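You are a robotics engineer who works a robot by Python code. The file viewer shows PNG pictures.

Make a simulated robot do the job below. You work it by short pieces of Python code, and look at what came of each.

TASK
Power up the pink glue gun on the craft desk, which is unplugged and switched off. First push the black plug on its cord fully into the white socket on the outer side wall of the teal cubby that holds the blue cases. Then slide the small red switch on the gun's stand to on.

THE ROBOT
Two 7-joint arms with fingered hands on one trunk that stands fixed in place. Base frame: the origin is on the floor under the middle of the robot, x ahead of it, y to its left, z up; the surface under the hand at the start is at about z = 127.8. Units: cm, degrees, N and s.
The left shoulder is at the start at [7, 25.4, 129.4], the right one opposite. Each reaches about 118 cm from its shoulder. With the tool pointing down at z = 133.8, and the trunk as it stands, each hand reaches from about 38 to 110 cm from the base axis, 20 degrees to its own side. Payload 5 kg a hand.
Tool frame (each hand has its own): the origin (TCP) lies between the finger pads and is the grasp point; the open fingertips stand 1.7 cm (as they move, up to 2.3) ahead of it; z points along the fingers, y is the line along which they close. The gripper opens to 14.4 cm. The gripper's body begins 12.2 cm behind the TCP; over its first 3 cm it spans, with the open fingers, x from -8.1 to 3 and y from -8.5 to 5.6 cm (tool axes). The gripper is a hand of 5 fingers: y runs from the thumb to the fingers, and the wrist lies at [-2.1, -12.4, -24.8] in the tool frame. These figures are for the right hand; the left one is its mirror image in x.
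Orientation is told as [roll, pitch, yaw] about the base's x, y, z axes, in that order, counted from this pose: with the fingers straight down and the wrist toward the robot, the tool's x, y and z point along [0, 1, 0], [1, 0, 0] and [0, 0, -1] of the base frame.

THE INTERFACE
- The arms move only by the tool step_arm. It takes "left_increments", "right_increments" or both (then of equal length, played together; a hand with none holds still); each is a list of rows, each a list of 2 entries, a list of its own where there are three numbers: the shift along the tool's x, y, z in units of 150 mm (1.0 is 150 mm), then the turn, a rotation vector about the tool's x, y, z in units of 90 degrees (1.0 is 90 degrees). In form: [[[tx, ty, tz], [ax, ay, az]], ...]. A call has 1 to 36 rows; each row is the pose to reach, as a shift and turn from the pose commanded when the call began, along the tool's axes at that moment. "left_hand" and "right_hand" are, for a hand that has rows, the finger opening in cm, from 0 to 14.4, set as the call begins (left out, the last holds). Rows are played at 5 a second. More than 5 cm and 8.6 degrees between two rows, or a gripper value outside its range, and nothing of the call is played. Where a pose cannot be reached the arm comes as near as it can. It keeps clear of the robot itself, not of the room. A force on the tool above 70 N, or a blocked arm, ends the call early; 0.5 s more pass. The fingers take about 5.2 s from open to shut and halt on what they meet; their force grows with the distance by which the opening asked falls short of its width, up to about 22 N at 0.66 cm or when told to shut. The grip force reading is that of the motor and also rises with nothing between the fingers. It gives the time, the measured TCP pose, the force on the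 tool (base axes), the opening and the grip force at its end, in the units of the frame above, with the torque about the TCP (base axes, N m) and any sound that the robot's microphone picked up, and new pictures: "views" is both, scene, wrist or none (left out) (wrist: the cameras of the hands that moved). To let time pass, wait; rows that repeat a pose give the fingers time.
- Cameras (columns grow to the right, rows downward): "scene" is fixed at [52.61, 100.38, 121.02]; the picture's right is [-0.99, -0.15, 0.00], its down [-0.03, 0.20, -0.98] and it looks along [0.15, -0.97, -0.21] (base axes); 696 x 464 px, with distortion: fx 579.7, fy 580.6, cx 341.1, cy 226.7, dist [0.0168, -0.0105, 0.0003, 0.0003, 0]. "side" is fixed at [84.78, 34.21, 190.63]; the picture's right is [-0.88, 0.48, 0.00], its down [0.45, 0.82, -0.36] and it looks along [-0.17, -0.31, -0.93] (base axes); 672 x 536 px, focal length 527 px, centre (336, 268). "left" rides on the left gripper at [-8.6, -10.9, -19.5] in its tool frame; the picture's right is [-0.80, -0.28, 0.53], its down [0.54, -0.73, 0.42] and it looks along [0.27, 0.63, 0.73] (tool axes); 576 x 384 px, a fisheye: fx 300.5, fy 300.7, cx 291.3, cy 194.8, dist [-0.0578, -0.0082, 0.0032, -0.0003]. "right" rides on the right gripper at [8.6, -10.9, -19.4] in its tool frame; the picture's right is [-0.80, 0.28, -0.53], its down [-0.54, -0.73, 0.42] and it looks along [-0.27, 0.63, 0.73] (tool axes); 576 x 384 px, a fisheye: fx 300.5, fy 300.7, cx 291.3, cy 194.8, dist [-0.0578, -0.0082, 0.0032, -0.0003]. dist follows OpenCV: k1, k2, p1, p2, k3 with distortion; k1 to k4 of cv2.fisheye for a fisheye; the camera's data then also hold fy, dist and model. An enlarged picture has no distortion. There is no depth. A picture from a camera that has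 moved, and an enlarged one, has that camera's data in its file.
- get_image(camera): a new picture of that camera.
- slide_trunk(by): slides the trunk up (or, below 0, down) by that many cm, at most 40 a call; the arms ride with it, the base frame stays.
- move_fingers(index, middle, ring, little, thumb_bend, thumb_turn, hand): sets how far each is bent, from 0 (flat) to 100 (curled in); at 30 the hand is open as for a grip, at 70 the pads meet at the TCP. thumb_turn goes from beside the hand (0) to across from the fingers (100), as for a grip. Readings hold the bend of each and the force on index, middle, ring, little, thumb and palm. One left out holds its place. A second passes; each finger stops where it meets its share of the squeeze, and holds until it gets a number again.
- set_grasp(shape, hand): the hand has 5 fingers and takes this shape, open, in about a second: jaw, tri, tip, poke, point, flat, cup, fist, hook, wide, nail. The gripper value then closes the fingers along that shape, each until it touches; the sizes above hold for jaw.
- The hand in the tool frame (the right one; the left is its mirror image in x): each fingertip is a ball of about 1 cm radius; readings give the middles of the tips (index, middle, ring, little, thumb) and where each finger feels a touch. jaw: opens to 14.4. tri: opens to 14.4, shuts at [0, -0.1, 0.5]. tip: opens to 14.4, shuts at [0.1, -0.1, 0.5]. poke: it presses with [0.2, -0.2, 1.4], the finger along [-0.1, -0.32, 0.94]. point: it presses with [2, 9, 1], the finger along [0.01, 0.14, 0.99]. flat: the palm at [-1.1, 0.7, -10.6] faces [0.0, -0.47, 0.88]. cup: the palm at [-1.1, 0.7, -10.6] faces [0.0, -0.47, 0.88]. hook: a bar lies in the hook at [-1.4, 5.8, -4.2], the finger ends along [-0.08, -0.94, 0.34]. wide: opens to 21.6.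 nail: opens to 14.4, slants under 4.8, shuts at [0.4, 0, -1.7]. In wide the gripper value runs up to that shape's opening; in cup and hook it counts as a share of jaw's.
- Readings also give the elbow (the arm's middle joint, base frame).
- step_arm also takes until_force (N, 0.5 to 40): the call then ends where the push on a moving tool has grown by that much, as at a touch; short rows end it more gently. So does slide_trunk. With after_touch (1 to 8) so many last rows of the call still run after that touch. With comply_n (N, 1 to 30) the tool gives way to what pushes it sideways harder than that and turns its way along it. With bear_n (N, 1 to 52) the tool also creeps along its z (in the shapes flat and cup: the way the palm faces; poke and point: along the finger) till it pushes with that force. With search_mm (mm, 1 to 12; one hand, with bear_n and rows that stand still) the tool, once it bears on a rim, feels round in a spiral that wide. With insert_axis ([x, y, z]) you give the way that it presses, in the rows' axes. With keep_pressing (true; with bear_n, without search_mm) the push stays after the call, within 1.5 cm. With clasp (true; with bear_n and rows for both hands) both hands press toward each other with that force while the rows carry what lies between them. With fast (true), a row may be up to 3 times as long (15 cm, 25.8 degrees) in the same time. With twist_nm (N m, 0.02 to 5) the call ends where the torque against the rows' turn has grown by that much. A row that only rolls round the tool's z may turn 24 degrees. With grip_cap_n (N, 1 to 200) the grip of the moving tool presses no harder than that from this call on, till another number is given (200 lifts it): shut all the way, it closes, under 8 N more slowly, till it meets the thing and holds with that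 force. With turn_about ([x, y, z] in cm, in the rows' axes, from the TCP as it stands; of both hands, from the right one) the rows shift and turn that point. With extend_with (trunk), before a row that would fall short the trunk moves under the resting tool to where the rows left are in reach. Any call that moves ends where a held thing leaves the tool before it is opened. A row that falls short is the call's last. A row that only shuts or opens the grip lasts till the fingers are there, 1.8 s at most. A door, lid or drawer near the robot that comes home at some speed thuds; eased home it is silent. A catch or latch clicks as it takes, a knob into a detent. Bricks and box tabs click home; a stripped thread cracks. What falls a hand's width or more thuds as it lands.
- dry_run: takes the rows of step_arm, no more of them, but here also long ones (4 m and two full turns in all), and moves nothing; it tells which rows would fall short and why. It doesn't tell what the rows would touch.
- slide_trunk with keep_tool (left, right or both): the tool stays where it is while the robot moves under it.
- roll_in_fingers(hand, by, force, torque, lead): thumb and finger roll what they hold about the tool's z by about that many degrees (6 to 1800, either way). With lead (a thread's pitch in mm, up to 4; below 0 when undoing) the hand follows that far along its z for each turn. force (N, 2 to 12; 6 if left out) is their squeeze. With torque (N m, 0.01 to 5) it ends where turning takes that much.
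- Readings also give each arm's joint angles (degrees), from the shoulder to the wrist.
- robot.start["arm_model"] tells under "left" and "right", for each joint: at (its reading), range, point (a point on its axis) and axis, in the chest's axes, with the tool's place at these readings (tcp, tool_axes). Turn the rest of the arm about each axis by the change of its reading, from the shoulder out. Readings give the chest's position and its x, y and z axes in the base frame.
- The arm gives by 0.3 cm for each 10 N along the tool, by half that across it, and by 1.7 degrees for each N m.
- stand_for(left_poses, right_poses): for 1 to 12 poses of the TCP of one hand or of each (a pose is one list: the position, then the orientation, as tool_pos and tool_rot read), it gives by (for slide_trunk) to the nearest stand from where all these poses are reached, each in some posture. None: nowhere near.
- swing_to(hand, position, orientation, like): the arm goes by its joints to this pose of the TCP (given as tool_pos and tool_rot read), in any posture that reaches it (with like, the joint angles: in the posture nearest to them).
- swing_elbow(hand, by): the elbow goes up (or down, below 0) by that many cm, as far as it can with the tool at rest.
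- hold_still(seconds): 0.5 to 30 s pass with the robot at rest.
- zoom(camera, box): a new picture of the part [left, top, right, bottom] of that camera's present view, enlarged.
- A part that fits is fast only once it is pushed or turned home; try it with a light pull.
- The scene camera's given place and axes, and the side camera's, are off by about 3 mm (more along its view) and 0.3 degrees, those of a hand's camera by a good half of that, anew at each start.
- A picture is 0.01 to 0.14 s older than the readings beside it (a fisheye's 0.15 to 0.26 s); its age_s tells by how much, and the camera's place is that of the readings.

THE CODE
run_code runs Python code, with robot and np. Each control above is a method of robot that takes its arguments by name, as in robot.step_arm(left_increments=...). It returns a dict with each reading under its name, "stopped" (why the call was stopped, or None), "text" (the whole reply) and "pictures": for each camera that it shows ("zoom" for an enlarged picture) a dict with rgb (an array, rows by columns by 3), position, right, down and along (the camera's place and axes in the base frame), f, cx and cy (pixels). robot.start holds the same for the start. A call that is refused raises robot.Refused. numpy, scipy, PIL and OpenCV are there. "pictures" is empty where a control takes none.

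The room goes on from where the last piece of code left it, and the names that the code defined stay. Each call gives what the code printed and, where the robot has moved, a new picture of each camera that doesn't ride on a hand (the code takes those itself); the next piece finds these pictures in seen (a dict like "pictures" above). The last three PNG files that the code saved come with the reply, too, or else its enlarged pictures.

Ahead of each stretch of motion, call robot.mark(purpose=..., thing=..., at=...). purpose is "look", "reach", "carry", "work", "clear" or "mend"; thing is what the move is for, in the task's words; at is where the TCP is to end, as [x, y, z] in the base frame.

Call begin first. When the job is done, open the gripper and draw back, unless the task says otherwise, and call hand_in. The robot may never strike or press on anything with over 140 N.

Request:
begin()

```text
The code runs in /workdir/runs/start0.
t: 0.0
left_tool_pos: [60.99, 45.9, 118.72]
left_tool_rot: [0.0, 0.2, 0.0]
left_ft_force: [0.1, -0.4, -0.3]
left_wrist_torque: [0.02, -0.04, -0.03]
left_finger_gap: 14.35
left_finger_force: 0.1
left_shape: jaw
left_bend: [30.0, 30.0, 30.0, 30.0, 30.0, 97.0]
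left_finger forces: [0.0, 0.1, 0.1, 0.0, 0.0, 0.0]
left_fingertips: [[-0.94, 8.03, 0.51], [1.57, 8.24, 0.52], [3.98, 8.29, 0.02], [6.04, 8.0, -2.64], [0.0, -8.36, 0.38]]
left_joint angles: [36.5, 63.3, -1.7, 123.6, 66.1, -102.5, 31.2]
left_elbow: [22.25, 67.26, 114.37]
right_tool_pos: [76.08, -22.49, 130.27]
right_tool_rot: [-0.1, 0.0, 0.0]
right_ft_force: [-0.6, -0.2, 1.0]
right_wrist_torque: [-0.02, 0.02, -0.02]
right_finger_gap: 14.37
right_finger_force: 0.1
right_shape: jaw
right_bend: [30.0, 30.0, 30.0, 30.0, 30.0, 97.0]
right_finger forces: [0.0, 0.0, 0.1, 0.0, 0.1, 0.0]
right_fingertips: [[0.9, 8.17, 0.49], [-1.66, 8.24, 0.57], [-3.91, 8.32, 0.0], [-6.05, 8.03, -2.6], [-0.01, -8.3, 0.25]]
right_joint angles: [76.6, 31.9, -34.2, 102.8, 50.4, -115.7, 40.3]
right_elbow: [47.44, -48.58, 122.95]
trunk travel left (down, up): [-39.1, 54.9]
chest position: [0.73, 0.14, 129.34]
chest axes: [[1.0, -0.0002, -0.0053], [0.0002, 1.0, -0.0012], [0.0053, 0.0012, 1.0]]
at 0 s; pictures: scene, side
```

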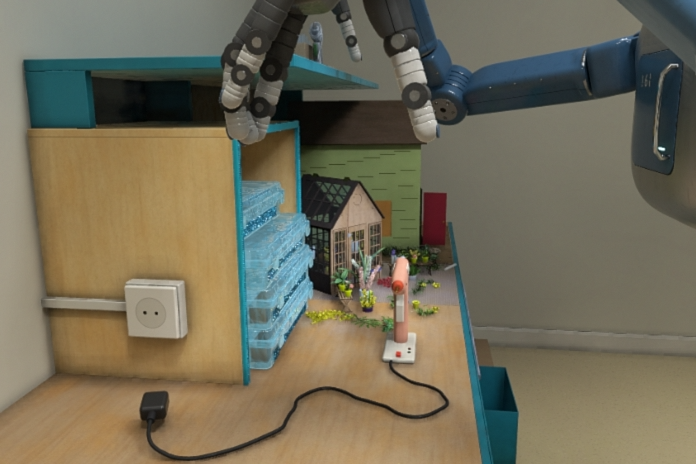

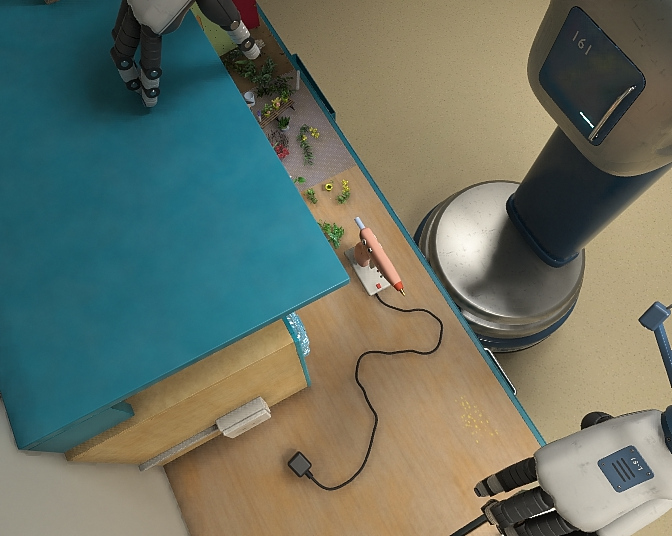

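```python
import json
print(robot.start.keys())
print(json.dumps(robot.start["arm_model"],default=lambda x: np.asarray(x).tolist()))
for k,p in robot.start['pictures'].items():
    print(k,{a:b for a,b in p.items() if a!='rgb'})
z1=robot.zoom(camera='scene',box=[100,365,216,442])
z2=robot.zoom(camera='scene',box=[100,265,216,350])
z3=robot.zoom(camera='side',box=[250,420,362,510])
for z in (z1,z2,z3):
    p=z['pictures']['zoom'];print({a:b for a,b in p.items() if a!='rgb'},p['rgb'].shape)
```

```text
dict_keys(['stopped', 'text', 't', 'left_tool_pos', 'left_tool_rot', 'left_ft_force', 'left_wrist_torque', 'left_finger_gap', 'left_finger_force', 'left_shape', 'left_bend', 'left_finger forces', 'left_fingertips', 'left_joint angles', 'left_elbow', 'right_tool_pos', 'right_tool_rot', 'right_ft_force', 'right_wrist_torque', 'right_finger_gap', 'right_finger_force', 'right_shape', 'right_bend', 'right_finger forces', 'right_fingertips', 'right_joint angles', 'right_elbow', 'trunk travel left (down, up)', 'chest position', 'chest axes', 'pictures', 'arm_model'])
{"left": {"at": [36.52, 63.34, -1.71, 123.63, 66.11, -102.46, 31.19], "range": [[-66.0, 170.0], [-23.0, 147.0], [-147.0, 147.0], [2.0, 144.0], [-164.0, 164.0], [-115.0, 115.0], [-172.0, 172.0]], "point": [[6.31, 17.02, 0.1], [6.31, 25.22, 0.11], [10.09, 37.77, -4.92], [21.76, 67.02, -14.62], [31.48, 62.6, -5.15], [47.06, 47.71, 14.8], [50.42, 47.71, 10.44]], "axis": [[0.0, -1.0, -0.0012], [0.8005, -0.0007, 0.5993], [-0.2689, -0.8941, 0.3581], [0.5114, -0.4476, -0.7335], [-0.5307, 0.5069, -0.6793], [-0.4108, -0.8548, -0.317], [-0.6094, -0.0011, 0.7929]], "slides": [false, false, false, false, false, false, false], "tcp": [59.73, 45.62, -9.91], "tool_axes": [[0.0002, 1.0, 0.0016], [1.0, -0.0003, 0.0095], [0.0095, 0.0016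, -1.0]]}, "right": {"at": [76.65, 31.93, -34.23, 102.83, 50.45, -115.68, 40.28], "range": [[-66.0, 170.0], [-23.0, 147.0], [-147.0, 147.0], [2.0, 144.0], [-164.0, 164.0], [-115.0, 115.0], [-172.0, 172.0]], "point": [[6.31, -17.32, 0.06], [6.31, -25.52, 0.05], [17.92, -32.95, -2.65], [46.68, -48.59, -6.35], [53.77, -41.98, 4.12], [62.02, -24.89, 26.53], [65.38, -24.88, 22.17]], "axis": [[0.0, -1.0, -0.0012], [-0.2258, 0.0011, -0.9742], [0.8268, -0.5287, -0.1922], [-0.299, -0.7025, 0.6459], [0.281, 0.582, 0.7631], [0.5127, -0.7632, 0.3933], [0.6094, 0.0008, -0.7929]], "slides": [false, false, false, false, false, false, false], "tcp": [74.69, -22.73, 1.83], "tool_axes": [[-0.0001, 1.0, 0.0009], [1.0, 0.0001, 0.0095], [0.0095, 0.0009, -1.0]]}}
scene {'position': array([ 52.61, 100.38, 121.02]), 'right': array([-0.9889, -0.1488,  0.    ]), 'down': array([-0.0308,  0.2048, -0.9783]), 'along': array([ 0.1456, -0.9674, -0.2072]), 'f': 579.7, 'cx': 341.1, 'cy': 226.7, 'fy': 580.6, 'dist': array([ 0.0168, -0.0105,  0.0003,  0.0003,  0.    ]), 'model': 'radial', 'age_s': 0.118}
right {'position': array([ 65.32, -13.9 , 149.77]), 'right': array([ 0.2843, -0.7954,  0.5353]), 'down': array([-0.7267, -0.543 , -0.4208]), 'along': array([ 0.6254, -0.2694, -0.7324]), 'f': 300.5, 'cx': 291.3, 'cy': 194.8, 'fy': 300.7, 'dist': array([-0.0578, -0.0082,  0.0032, -0.0003]), 'model': 'fisheye', 'age_s': 0.216}
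left {'position': array([ 50.22,  37.36, 138.07]), 'right': array([-0.2847, -0.7967, -0.5332]), 'down': array([-0.7258,  0.5424, -0.4229]), 'along': array([ 0.6262,  0.2666, -0.7327]), 'f': 300.5, 'cx': 291.3, 'cy': 194.8, 'fy': 300.7, 'dist': array([-0.0578, -0.0082,  0.0032, -0.0003]), 'model': 'fisheye', 'age_s': 0.172}
side {'position': array([ 84.78,  34.21, 190.63]), 'right': array([-0.8775,  0.4795,  0.    ]), 'down': array([ 0.4477,  0.8193, -0.3583]), 'along': array([-0.1718, -0.3144, -0.9336]), 'f': 527.4, 'cx': 336.0, 'cy': 268.0, 'age_s': 0.086}
{'position': array([ 52.61, 100.38, 121.02]), 'right': array([-0.9889, -0.1488,  0.    ]), 'down': array([-0.0308,  0.2048, -0.9783]), 'along': array([ 0.1456, -0.9674, -0.2072]), 'f': 3475.6, 'cx': 1442.4, 'cy': -825.2, 'age_s': 0.118} (460, 696, 3)
{'position': array([ 52.61, 100.38, 121.02]), 'right': array([-0.9889, -0.1488,  0.    ]), 'down': array([-0.0308,  0.2048, -0.9783]), 'along': array([ 0.1456, -0.9674, -0.2072]), 'f': 3144.6, 'cx': 1339.1, 'cy': -207.0, 'age_s': 0.118} (460, 696, 3)
{'position': array([ 84.78,  34.21, 190.63]), 'right': array([-0.8775,  0.4795,  0.    ]), 'down': array([ 0.4477,  0.8193, -0.3583]), 'along': array([-0.1718, -0.3144, -0.9336]), 'f': 3140.7, 'cx': 514.7, 'cy': -905.2, 'age_s': 0.086} (536, 672, 3)
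at 0 s; pictures: 002_zoom.png, 003_zoom.png, 004_zoom.png
```

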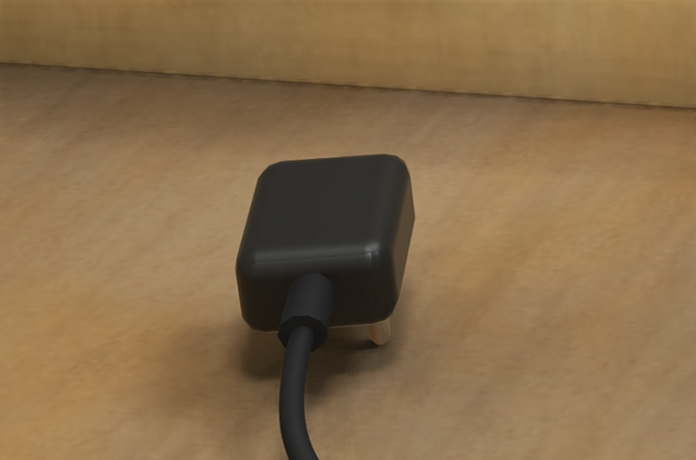

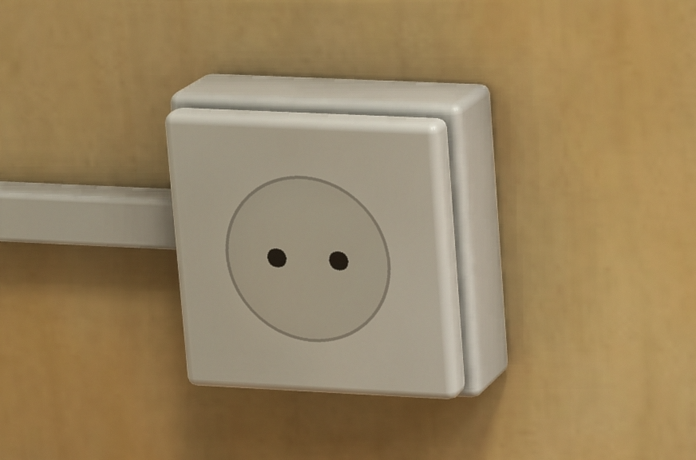

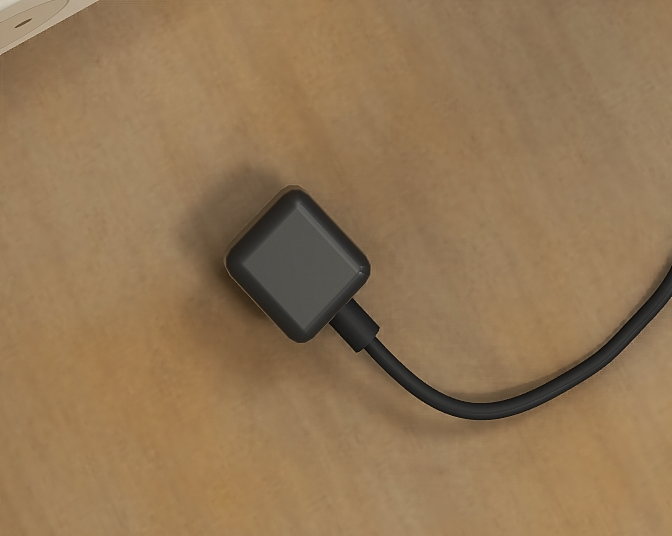

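```python
from PIL import Image
import cv2
def Z(cam,box):
    return robot.zoom(camera=cam,box=box)['pictures']['zoom']
def save(p,name,gamma=1.0,scale=1):
    a=p['rgb'] if isinstance(p,dict) else p
    a=(255*(a/255.)**gamma).astype(np.uint8)
    im=Image.fromarray(a)
    if scale!=1: im=im.resize((int(im.width*scale),int(im.height*scale)),Image.LANCZOS)
    im.save(name)
def ray(p,u,v):
    fx=p['f'];fy=p.get('fy',fx)
    K=np.array([[fx,0,p['cx']],[0,fy,p['cy']],[0,0,1.]])
    pt=np.array([[[u,v]]],float)
    if p.get('model')=='fisheye': x,y=cv2.fisheye.undistortPoints(pt,K,np.array(p['dist'],float)).ravel()
    elif 'dist' in p: x,y=cv2.undistortPoints(pt,K,np.array(p['dist'],float)).ravel()
    else: x,y=(u-p['cx'])/fx,(v-p['cy'])/fy
    d=np.array(p['along'])+x*np.array(p['right'])+y*np.array(p['down'])
    return np.array(p['position'],float),d/np.linalg.norm(d)
def proj(p,X):
    X=np.atleast_2d(np.array(X,float))-np.array(p['position'])
    c=np.stack([X@p['right'],X@p['down'],X@p['along']],1)
    fx=p['f'];fy=p.get('fy',fx)
    K=np.array([[fx,0,p['cx']],[0,fy,p['cy']],[0,0,1.]])
    if p.get('model')=='fisheye': return cv2.fisheye.projectPoints(c[None],np.zeros(3),np.zeros(3),K,np.array(p['dist'],float))[0].reshape(-1,2)
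    return cv2.projectPoints(c,np.zeros(3),np.zeros(3),K,np.array(p.get('dist',np.zeros(5)),float))[0].reshape(-1,2)
def tri(*rays):
    A=np.zeros((3,3));b=np.zeros(3)
    for o,d in rays:
        M=np.eye(3)-np.outer(d,d);A+=M;b+=M@o
    X=np.linalg.solve(A,b)
    return X,[round(float(np.linalg.norm(np.cross(X-o,d))),2) for o,d in rays]
def onplane(r,ax,val):
    o,d=r;return o+d*(val-o[ax])/d[ax]
np.set_printoptions(precision=2,suppress=True)
zs_plug=z1['pictures']['zoom'];zs_sock=z2['pictures']['zoom'];zt_plug=z3['pictures']['zoom']
zt_sock=Z('side',[190,372,302,462])
zs_gun=Z('scene',[342,305,458,382])
zt_gun=Z('side',[322,215,434,305])
save(zt_sock,'a.png');save(zs_gun,'b.png');save(zt_gun,'c.png')
```

```text
at 0 s; pictures: a.png, b.png, c.png
```

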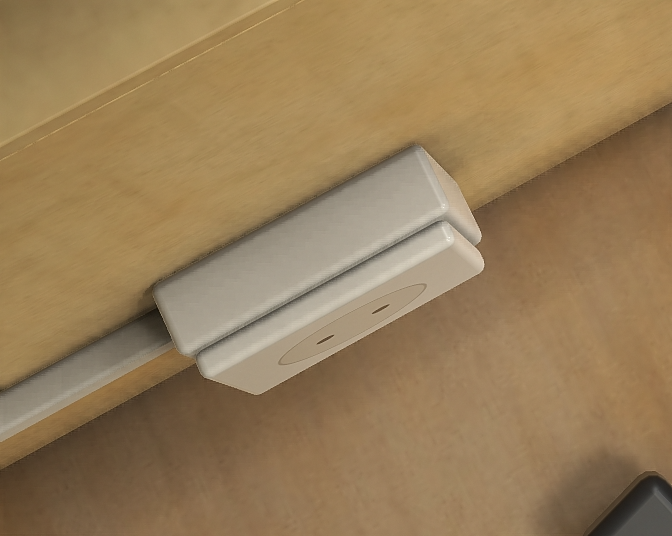

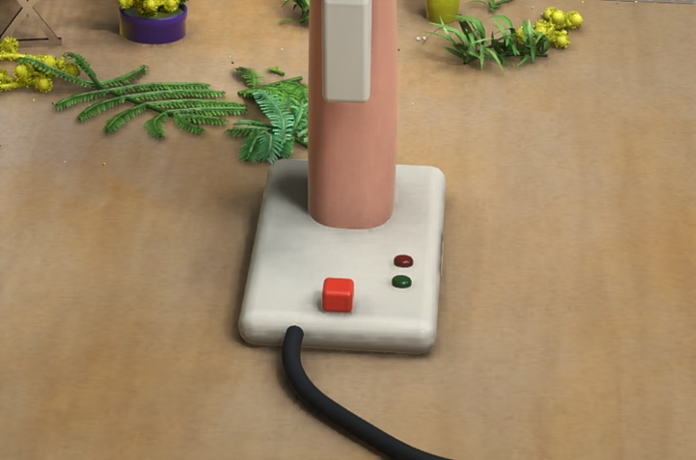

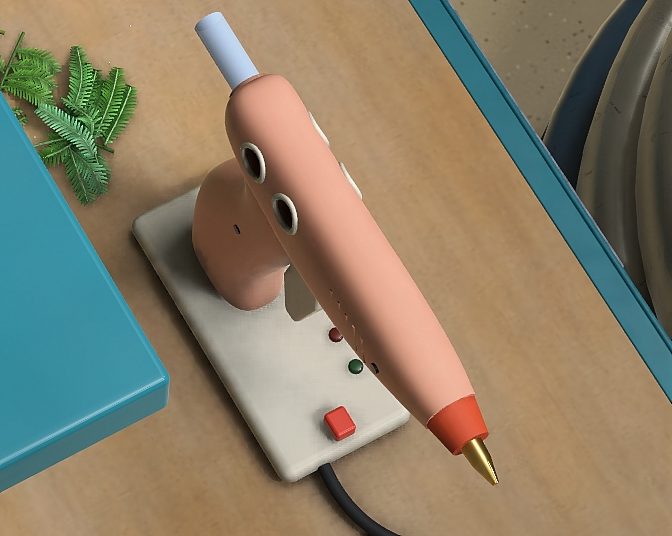

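```python
save(robot.start['pictures']['left'],'a.png',scale=2);save(robot.start['pictures']['right'],'b.png',scale=2)
save(zs_plug['rgb'][120:420,180:480],'c.png',gamma=0.55,scale=3)
```

```text
at 0 s; pictures: a.png, b.png, c.png
```

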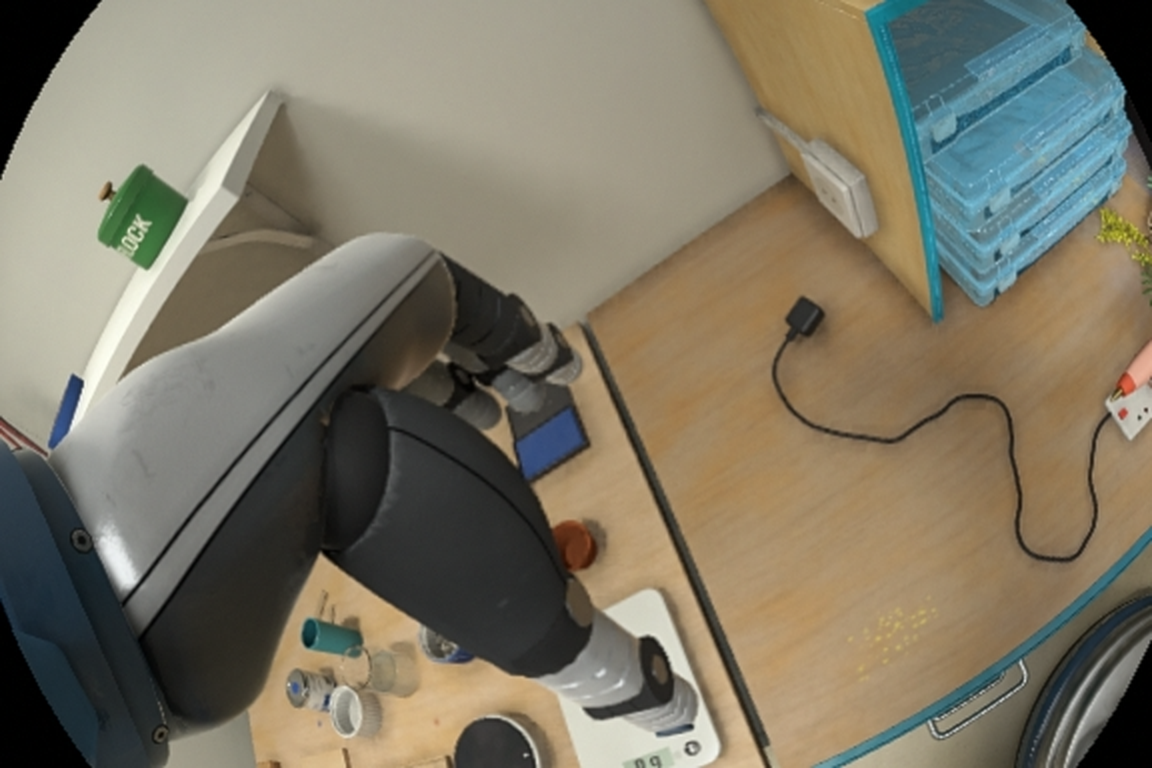

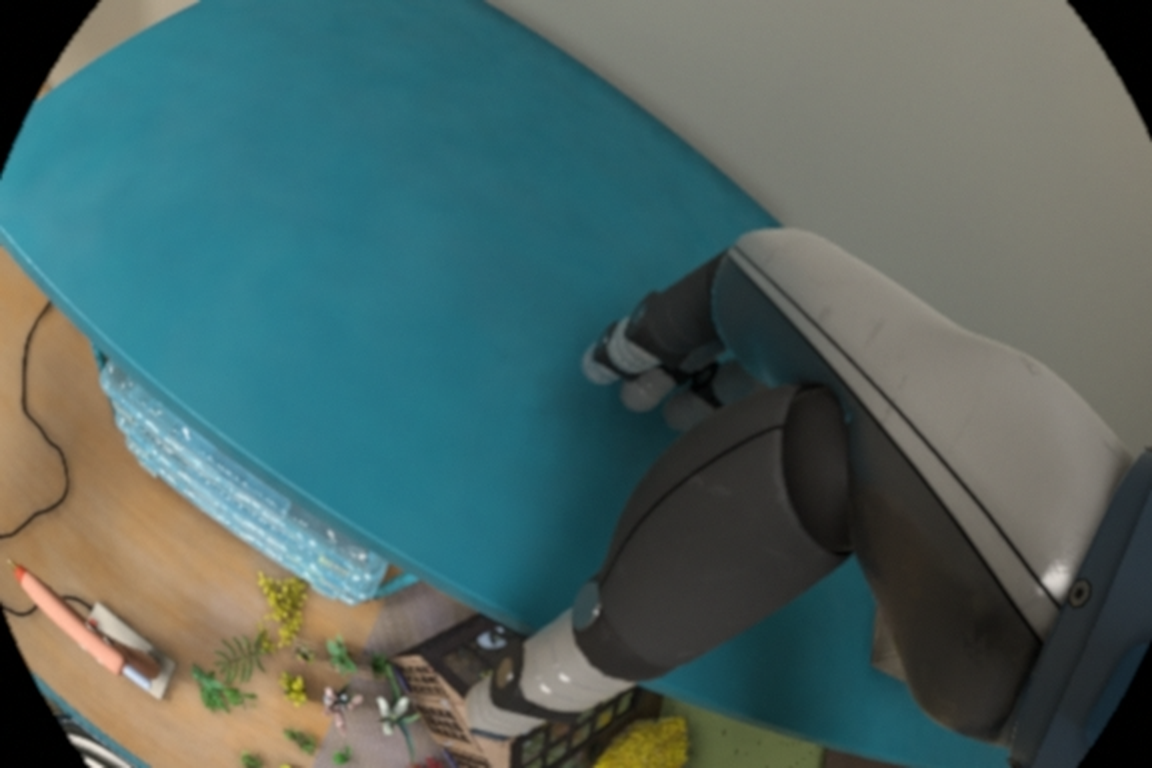

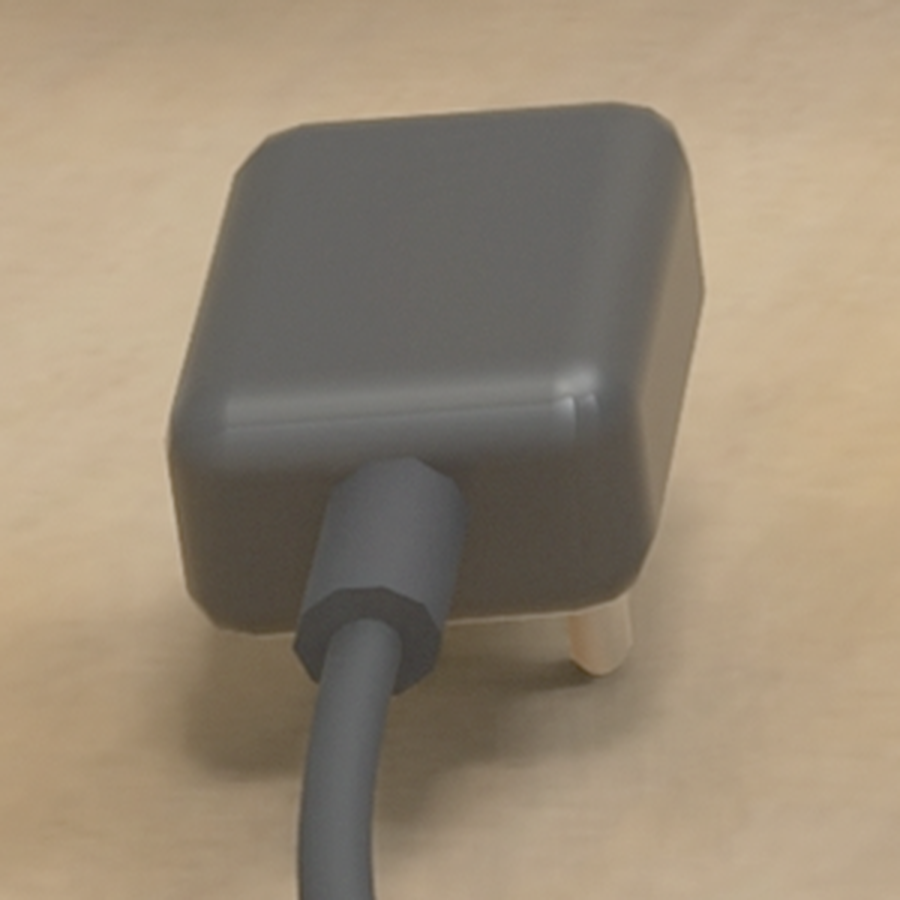

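```python
P0=robot.start['pictures']
h1,e=tri(ray(zs_sock,276.7,257.7),ray(zt_sock,325,339.5));print('hole1',h1,e)
h2,e=tri(ray(zs_sock,338.5,260.7),ray(zt_sock,380.5,309.3));print('hole2',h2,e)
print('sock front top right',tri(ray(zs_sock,436,127),ray(zt_sock,447,233)))
print('sock front top left',tri(ray(zs_sock,170,121),ray(zt_sock,203,370)))
print('sock back top right',tri(ray(zs_sock,487,87),ray(zt_sock,418,146)))
print('switch',tri(ray(zs_gun,338,284),ray(zt_gun,340,419)))
print('cord at stand',tri(ray(zs_gun,294,333),ray(zt_gun,324,467)))
print('led red',tri(ray(zs_gun,403,260),ray(zt_gun,336,335)))
print('led green',tri(ray(zs_gun,402,281),ray(zt_gun,356,367)))
print('sleeve end',tri(ray(zs_plug,303,334),ray(zt_plug,369,340)))
print('plug top',tri(ray(zs_plug,322,203),ray(zt_plug,298,266)))
print('cubby foot',tri(ray(P0['scene'],247,385),ray(P0['side'],310,386),ray(P0['left'],937/2,321/2)))
print('shelf corner',tri(ray(P0['scene'],221,57),ray(P0['side'],349,279)))
zl_plug=Z('left',[354,126,450,190]);zl_sock=Z('left',[370,60,466,124])
save(zl_plug,'a.png',0.7,1.5);save(zl_sock,'b.png',1,1.5)
save(zt_plug['rgb'][150:400,180:430],'c.png',0.6,4)
```

```text
hole1 [96.06 19.71 88.99] [0.21, 0.21]
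hole2 [94.16 19.73 89.01] [0.21, 0.21]
sock front top right (array([91.1 , 19.28, 93.05]), [0.18, 0.18])
sock front top left (array([99.22, 19.33, 92.86]), [0.17, 0.17])
sock back top right (array([90.71, 16.61, 93.43]), [0.19, 0.19])
switch (array([57.22,  4.51, 78.05]), [0.39, 0.39])
cord at stand (array([58.44,  5.58, 76.9 ]), [0.41, 0.41])
led red (array([55.46,  1.34, 77.52]), [0.44, 0.44])
led green (array([55.44,  2.83, 77.5 ]), [0.44, 0.44])
sleeve end (array([89.39, 32.86, 78.59]), [0.26, 0.26])
plug top (array([90.33, 29.75, 80.12]), [0.25, 0.25])
cubby foot (array([81.22, 16.41, 76.21]), [0.45, 0.48, 0.25])
shelf corner (array([ 77.46,  17.38, 128.77]), [4.96, 4.96])
at 0 s; pictures: a.png, b.png, c.png
```

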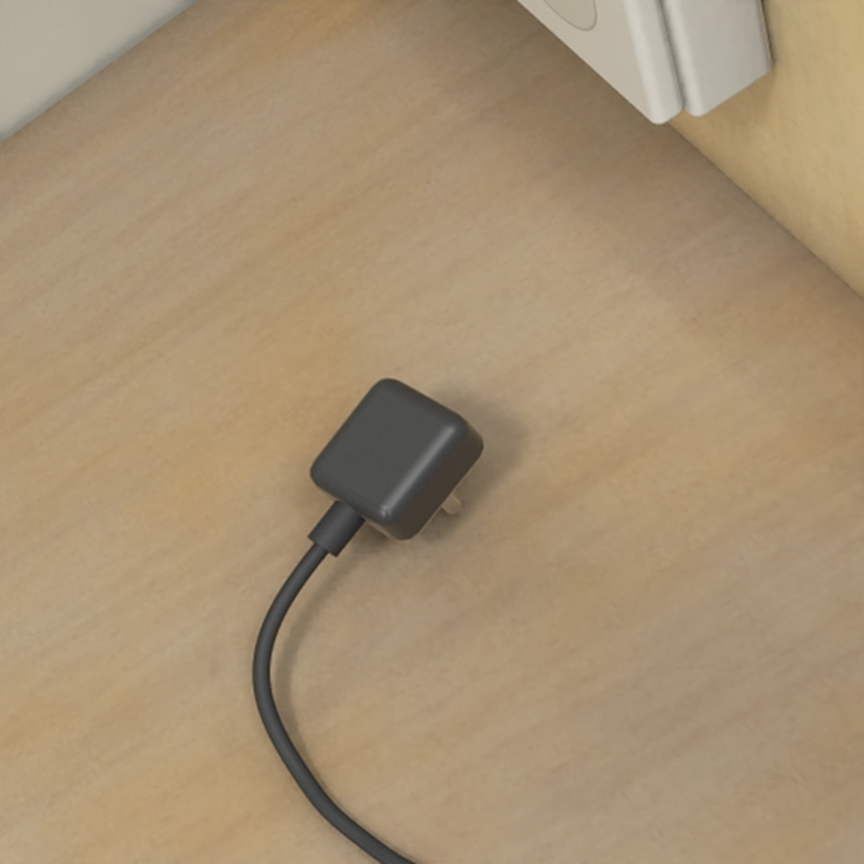

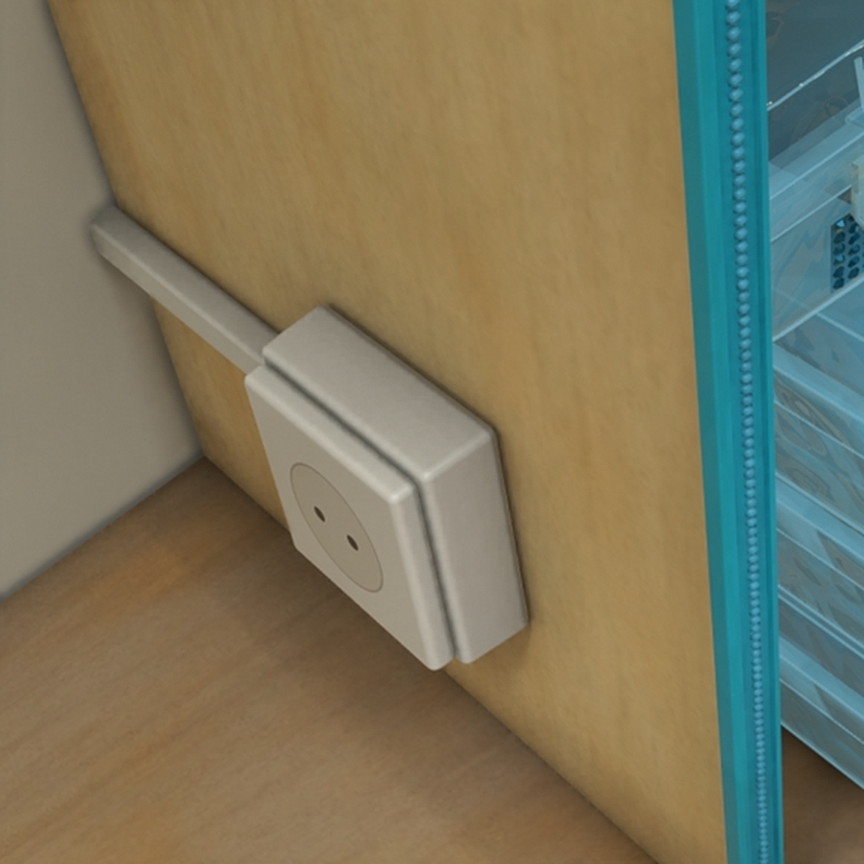

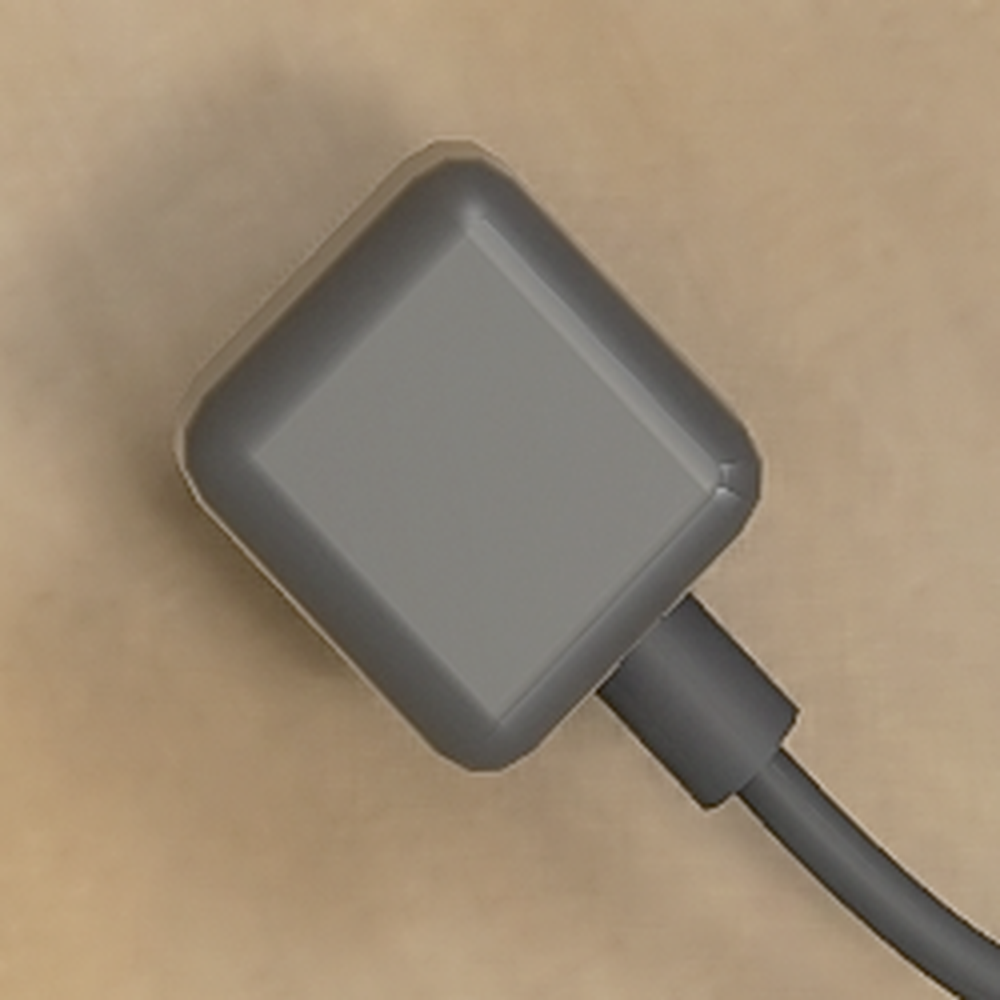

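```python
zl_gun=Z('left',[530,180,576,226]);zr_gun=Z('right',[0,270,100,360])
save(zl_gun,'a.png',1,1.5);save(zr_gun,'b.png',1,1.5)
zt_sw=Z('side',[360,265,400,300]);save(zt_sw,'c.png')
print(zl_gun['rgb'].shape,zr_gun['rgb'].shape,zl_plug['rgb'].shape)
```

```text
(576, 576, 3) (576, 576, 3) (576, 576, 3)
at 0 s; pictures: a.png, b.png, c.png
```

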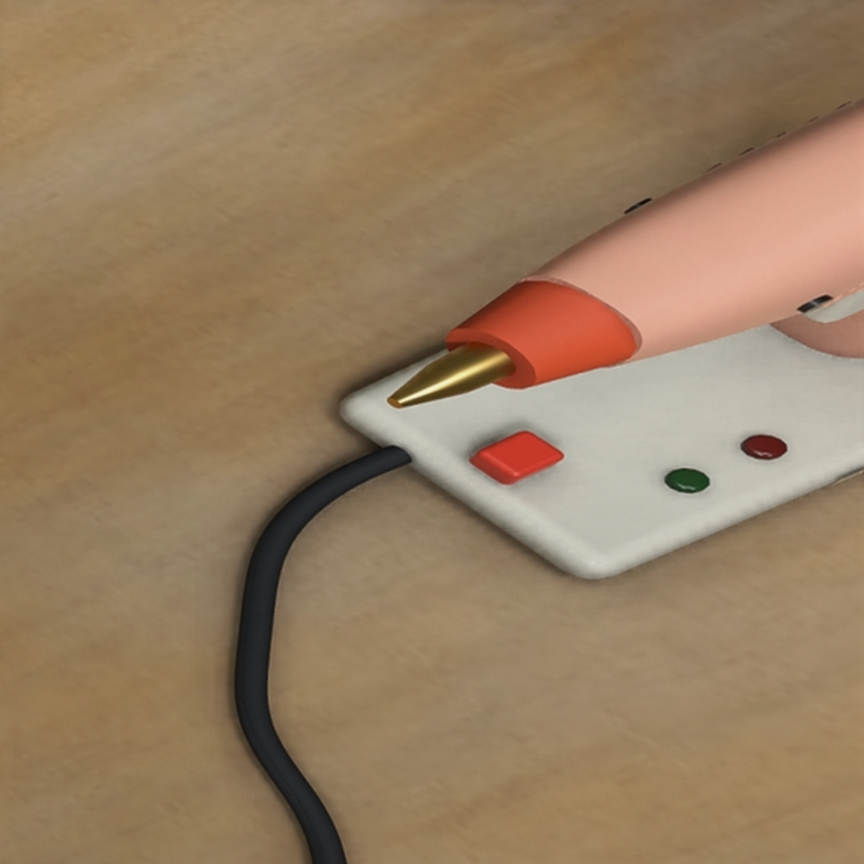

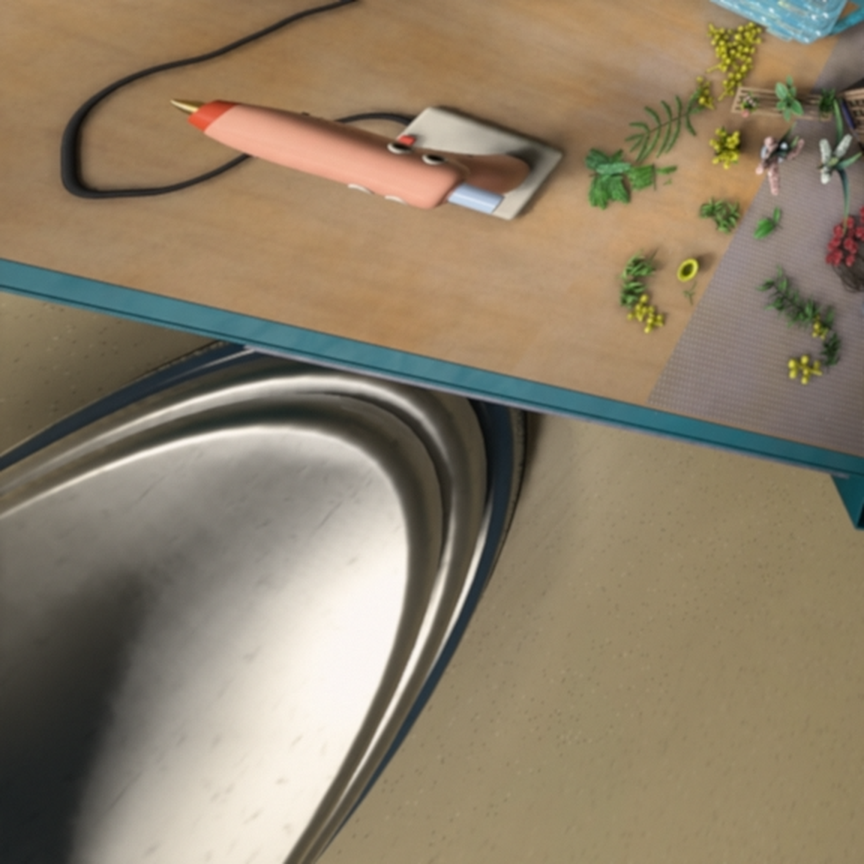

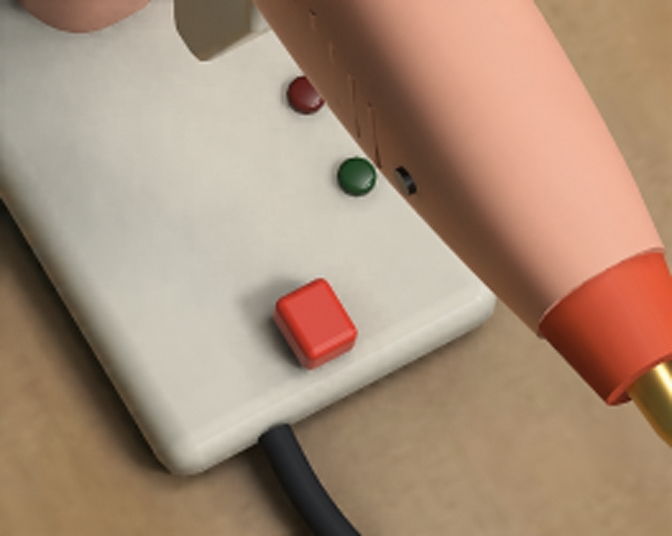

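```python
from scipy.optimize import least_squares
from scipy.spatial.transform import Rotation as Rot, Slerp
zs_gun2=Z('scene',[342,240,458,317]);save(zs_gun2,'a.png')
obs={ # name: [(cam,pic,u,v)]
'h1':[('scene',zs_sock,276.7,257.7),('side',zt_sock,325,339.5),('left',zl_sock,319.5/1.5,513/1.5)],
'h2':[('scene',zs_sock,338.5,260.7),('side',zt_sock,380.5,309.3),('left',zl_sock,352.5/1.5,543/1.5)],
'sleeve':[('scene',zs_plug,303,334),('side',zt_plug,369,340),('left',zl_plug,323/1.5,546/1.5)],
'pin':[('scene',zs_plug,380,343),('left',zl_plug,455/1.5,510/1.5)],
'sw':[('scene',zs_gun,338,284),('side',zt_gun,340,421),('left',zl_gun,525/1.5,452/1.5)],
'ledr':[('scene',zs_gun,403,260),('side',zt_gun,336,335),('left',zl_gun,765/1.5,446/1.5)],
'ledg':[('scene',zs_gun,402,281),('side',zt_gun,356,367),('left',zl_gun,688/1.5,479/1.5)],
'noz':[('side',zt_gun,495,483),('left',zl_gun,394/1.5,403/1.5),('right',zr_gun,172/1.5,101/1.5)],
}
cams=['scene','side','left','right']
def corr(p,c):
    # c: 3 shift (cam axes), 3 rotvec (cam axes, deg)
    B=np.stack([p['right'],p['down'],p['along']],1)
    q=dict(p);q['position']=np.array(p['position'])+B@c[:3]
    B2=B@Rot.from_rotvec(np.radians(c[3:])).as_matrix()
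    q['right'],q['down'],q['along']=B2.T
    return q
print({k:v for k,v in zl_gun.items() if k!='rgb'})
def BA(obs):
    names=list(obs)
    X0=np.concatenate([tri(*[ray(p,u,v) for c,p,u,v in obs[n]])[0] for n in names])
    def res(x):
        C={c:x[6*i:6*i+6] for i,c in enumerate(cams)};X=x[24:].reshape(-1,3);r=[]
        for c in cams:
            s=np.array([.25,.25,.4,.25,.25,.25])*(1 if c in('scene','side') else .65)
            r+=list(C[c]/s)
        for n,P in zip(names,X):
            for c,p,u,v in obs[n]:
                r+=list((proj(corr(p,C[c]),P)[0]-[u,v])/1.2)
        return np.array(r)
    s=least_squares(res,np.r_[np.zeros(24),X0])
    C={c:s.x[6*i:6*i+6] for i,c in enumerate(cams)};X=dict(zip(names,s.x[24:].reshape(-1,3)))
    cov=np.linalg.inv(s.jac.T@s.jac);sd=np.sqrt(np.diag(cov))[24:].reshape(-1,3)
    print('cost',s.cost);print(C)
    for n,d in zip(names,sd):print(n,X[n],d)
    return C,X
C,X=BA(obs)
```

```text
{'position': array([ 50.22,  37.36, 138.07]), 'right': array([-0.28, -0.8 , -0.53]), 'down': array([-0.73,  0.54, -0.42]), 'along': array([ 0.63,  0.27, -0.73]), 'f': 1095.1, 'cx': -1197.7, 'cy': 236.4, 'age_s': 0.172}
cost 4.068145945986774
{'scene': array([-0.07,  0.09,  0.37, -0.15, -0.14,  0.25]), 'side': array([-0.04,  0.13, -0.28,  0.21,  0.08,  0.05]), 'left': array([ 0.03,  0.04, -0.18, -0.05, -0.06,  0.06]), 'right': array([-0.01, -0.01, -0.03,  0.  , -0.01,  0.01])}
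h1 [96.15 19.64 88.84] [0.23 0.2  0.3 ]
h2 [94.24 19.66 88.84] [0.23 0.19 0.3 ]
sleeve [89.46 32.81 78.5 ] [0.22 0.19 0.32]
pin [89.68 28.8  75.89] [0.23 0.21 0.34]
sw [57.29  4.38 77.75] [0.19 0.23 0.36]
ledr [55.5   1.13 77.19] [0.19 0.24 0.37]
ledg [55.49  2.63 77.18] [0.19 0.24 0.37]
noz [57.26 12.42 91.51] [0.16 0.18 0.28]
at 0 s; pictures: a.png
```

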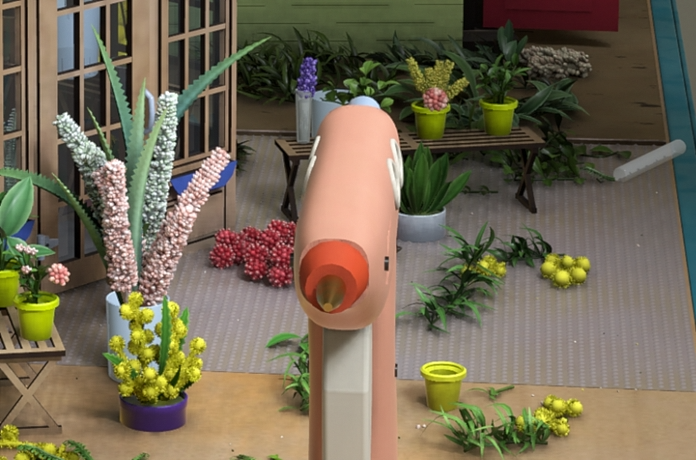

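```python
obs['noz'].append(('scene',zs_gun2,328,308))
C,X=BA(obs)
from scipy.spatial import ConvexHull
def dark_contour(p,seed,thr=None,k=25):
    a=p['rgb'].astype(float)
    g=cv2.GaussianBlur(a[...,0],(0,0),0.7)
    m=(g<thr).astype(np.uint8)
    n,lab=cv2.connectedComponents(m);m=(lab==lab[seed[1],seed[0]]).astype(np.uint8)
    cs,_=cv2.findContours(m,cv2.RETR_EXTERNAL,cv2.CHAIN_APPROX_NONE)
    return max(cs,key=len)[:,0].astype(float)
# hand-picked outline points (body only)
s_pts=np.array([[300,126],[450,113],[610,102],[655,108],[683,150],[695,225],[705,292],[680,420],[655,540],[635,585],[560,610],[480,618],[250,633],[212,622],[187,585],[175,510],[167,440],[200,300],[235,175],[265,140]])/3+[180,120]-1/3
t_pts=np.array([[450,140],[500,155],[620,290],[745,425],[763,470],[745,535],[715,567],[570,720],[530,757],[485,772],[440,755],[320,630],[200,500],[174,445],[190,390],[300,268],[405,160]])/4+[180,150]-3/8
l_pts=np.array([[388,378],[420,392],[460,415],[478,432],[484,447],[477,465],[445,502],[418,533],[402,540],[385,534],[330,497],[315,485],[310,470],[318,452],[345,418],[372,387]])/1.5-1/6
SG=np.array([[a,b,c] for a in(-1,1) for b in(-1,1) for c in(-1,1)])
def sil_res(p,pts,c,R,dim,r):
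    V=c+(SG*(np.array(dim)/2-r))@R.T
    out=[]
    for u,v in pts:
        o,d=ray(p,u,v)
        e1=np.cross(d,[0.3,0.2,1]);e1/=np.linalg.norm(e1);e2=np.cross(d,e1)
        Q=np.stack([(V-o)@e1,(V-o)@e2],1);H=ConvexHull(Q);Hq=Q[H.vertices]
        A=Hq;B=np.roll(Hq,-1,0);t=np.clip(-(A*(B-A)).sum(1)/((B-A)**2).sum(1),0,1)
        dist=np.linalg.norm(A+t[:,None]*(B-A),axis=1).min()
        if (H.equations[:,2]<0).all():dist=-dist
        out.append(dist-r)
    return np.array(out)
views=[(corr(zs_plug,C['scene']),s_pts),(corr(zt_plug,C['side']),t_pts),(corr(zl_plug,C['left']),l_pts)]
# plug frame: x across the pins, y toward the cord, z away from the pins
def f(x):
    R=Rot.from_rotvec(x[3:6]).as_matrix()
    return np.concatenate([sil_res(p,pts,x[:3]+x[10+3*i:13+3*i],R,x[6:9],x[9]) for i,(p,pts) in enumerate(views)]+[x[10:]*0.5])
s=least_squares(f,np.r_[90.3,29.5,79,-0.25,0,0.3,3.6,4,2.2,.5,np.zeros(9)])
print(s.x,np.std(s.fun));plug_c=s.x[:3];plug_R=Rot.from_rotvec(s.x[3:6]).as_matrix();plug_dim=s.x[6:9];plug_r=s.x[9]
print(plug_R,Rot.from_matrix(plug_R).as_euler('xyz',degrees=True))
print('pin in plug',plug_R.T@(X['pin']-plug_c),'sleeve',plug_R.T@(X['sleeve']-plug_c))
```

```text
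cost 4.868439410180795
{'scene': array([ 0.01,  0.15,  0.32, -0.16, -0.16,  0.34]), 'side': array([ 0.01,  0.13, -0.27,  0.22,  0.05,  0.08]), 'left': array([ 0.02, -0.02, -0.15, -0.08, -0.03,  0.12]), 'right': array([-0.01, -0.01, -0.03,  0.  , -0.02,  0.02])}
h1 [96.16 19.61 88.79] [0.23 0.2  0.29]
h2 [94.25 19.63 88.79] [0.22 0.19 0.29]
sleeve [89.48 32.79 78.43] [0.22 0.19 0.31]
pin [89.7  28.77 75.82] [0.22 0.21 0.33]
sw [57.27  4.33 77.63] [0.18 0.23 0.35]
ledr [55.48  1.08 77.06] [0.19 0.24 0.36]
ledg [55.47  2.58 77.06] [0.19 0.23 0.35]
noz [57.27 12.43 91.54] [0.16 0.18 0.27]
[90.46 29.55 78.88 -0.17 -0.02  0.28  3.58  3.98  2.44  0.62  0.   -0.01
 -0.01  0.   -0.    0.01 -0.    0.02 -0.  ] 0.017794782000396442
[[ 0.96 -0.28 -0.05]
 [ 0.28  0.95  0.17]
 [-0.   -0.17  0.98]] [-10.04   0.01  16.32]
pin in plug [-0.95  0.01 -3.11] sleeve [-0.03  3.41  0.14]
at 0 s; pictures: none, as the robot has not moved
```

```python
Sc=corr(P0['scene'],C['scene']);Sd=corr(P0['side'],C['side']);Lf=corr(P0['left'],C['left']);Rt=corr(P0['right'],C['right'])
print('shelf corner',onplane(ray(Sd,349,279),2,127.8),onplane(ray(Sd,20,447),2,127.8),onplane(ray(Sd,190,10),2,127.8))
print('cubby top front',tri(ray(Sc,236,139),ray(Sd,291,338),ray(Lf,870/2,14/2)))
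print('back wall',onplane(ray(Sc,56,373),2,75.7),onplane(ray(Lf,586/2,320/2),2,75.7))
print('desk front',onplane(ray(Sd,540,445),2,75.7),onplane(ray(Sd,360,170),2,75.7),'desk left',onplane(ray(Lf,765/2,745/2),2,75.7))
print('roof', [onplane(ray(Sc,421,102),1,y) for y in(-50,-60,-70)], onplane(ray(Sc,420,255),2,75.7))
print('white shelf corner',[onplane(ray(Lf,275/2,92/2),0,113)])
R0=np.array([[0,1,0],[1,0,0],[0,0,-1.]]).T
def rpy2R(r): return Rot.from_euler('xyz',r,degrees=True).as_matrix()@R0
def R2rpy(R): return Rot.from_matrix(R@R0.T).as_euler('xyz',degrees=True)
Rg=plug_R@R0; print(R2rpy(Rg))
pg=plug_c+plug_R@np.array([0,-0.35,1.1])
ps=np.array([95.2,19.62+1.2+1.1,88.79+.35])
print(robot.stand_for(left_poses=[list(pg)+list(R2rpy(Rg))])['text'])
print(robot.stand_for(left_poses=[list(pg)+list(R2rpy(Rg)),list(ps)+[-90,0,0],list(ps+[0,6,0])+[-90,0,0]])['text'])
```

```text
shelf corner [ 72.36  15.08 127.8 ] [114.94  14.82 127.8 ] [ 72.29 -36.54 127.8 ]
cubby top front (array([ 81.88,  15.42, 115.86]), [0.5, 0.11, 0.54])
back wall [115.14  16.22  75.7 ] [114.54  55.49  75.7 ]
desk front [45.21 50.07 75.7 ] [ 45.28 -25.1   75.7 ] desk left [49.76 55.77 75.7 ]
roof [array([ 55.2 , -50.  , 120.68]), array([ 55.37, -60.  , 120.67]), array([ 55.54, -70.  , 120.66])] [ 54.83 -70.45  75.7 ]
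white shelf corner [array([113.  ,  59.27, 132.26])]
[-10.04   0.01  16.32]
by: -10.0
by: -30.0
at 0 s; pictures: scene, side
```

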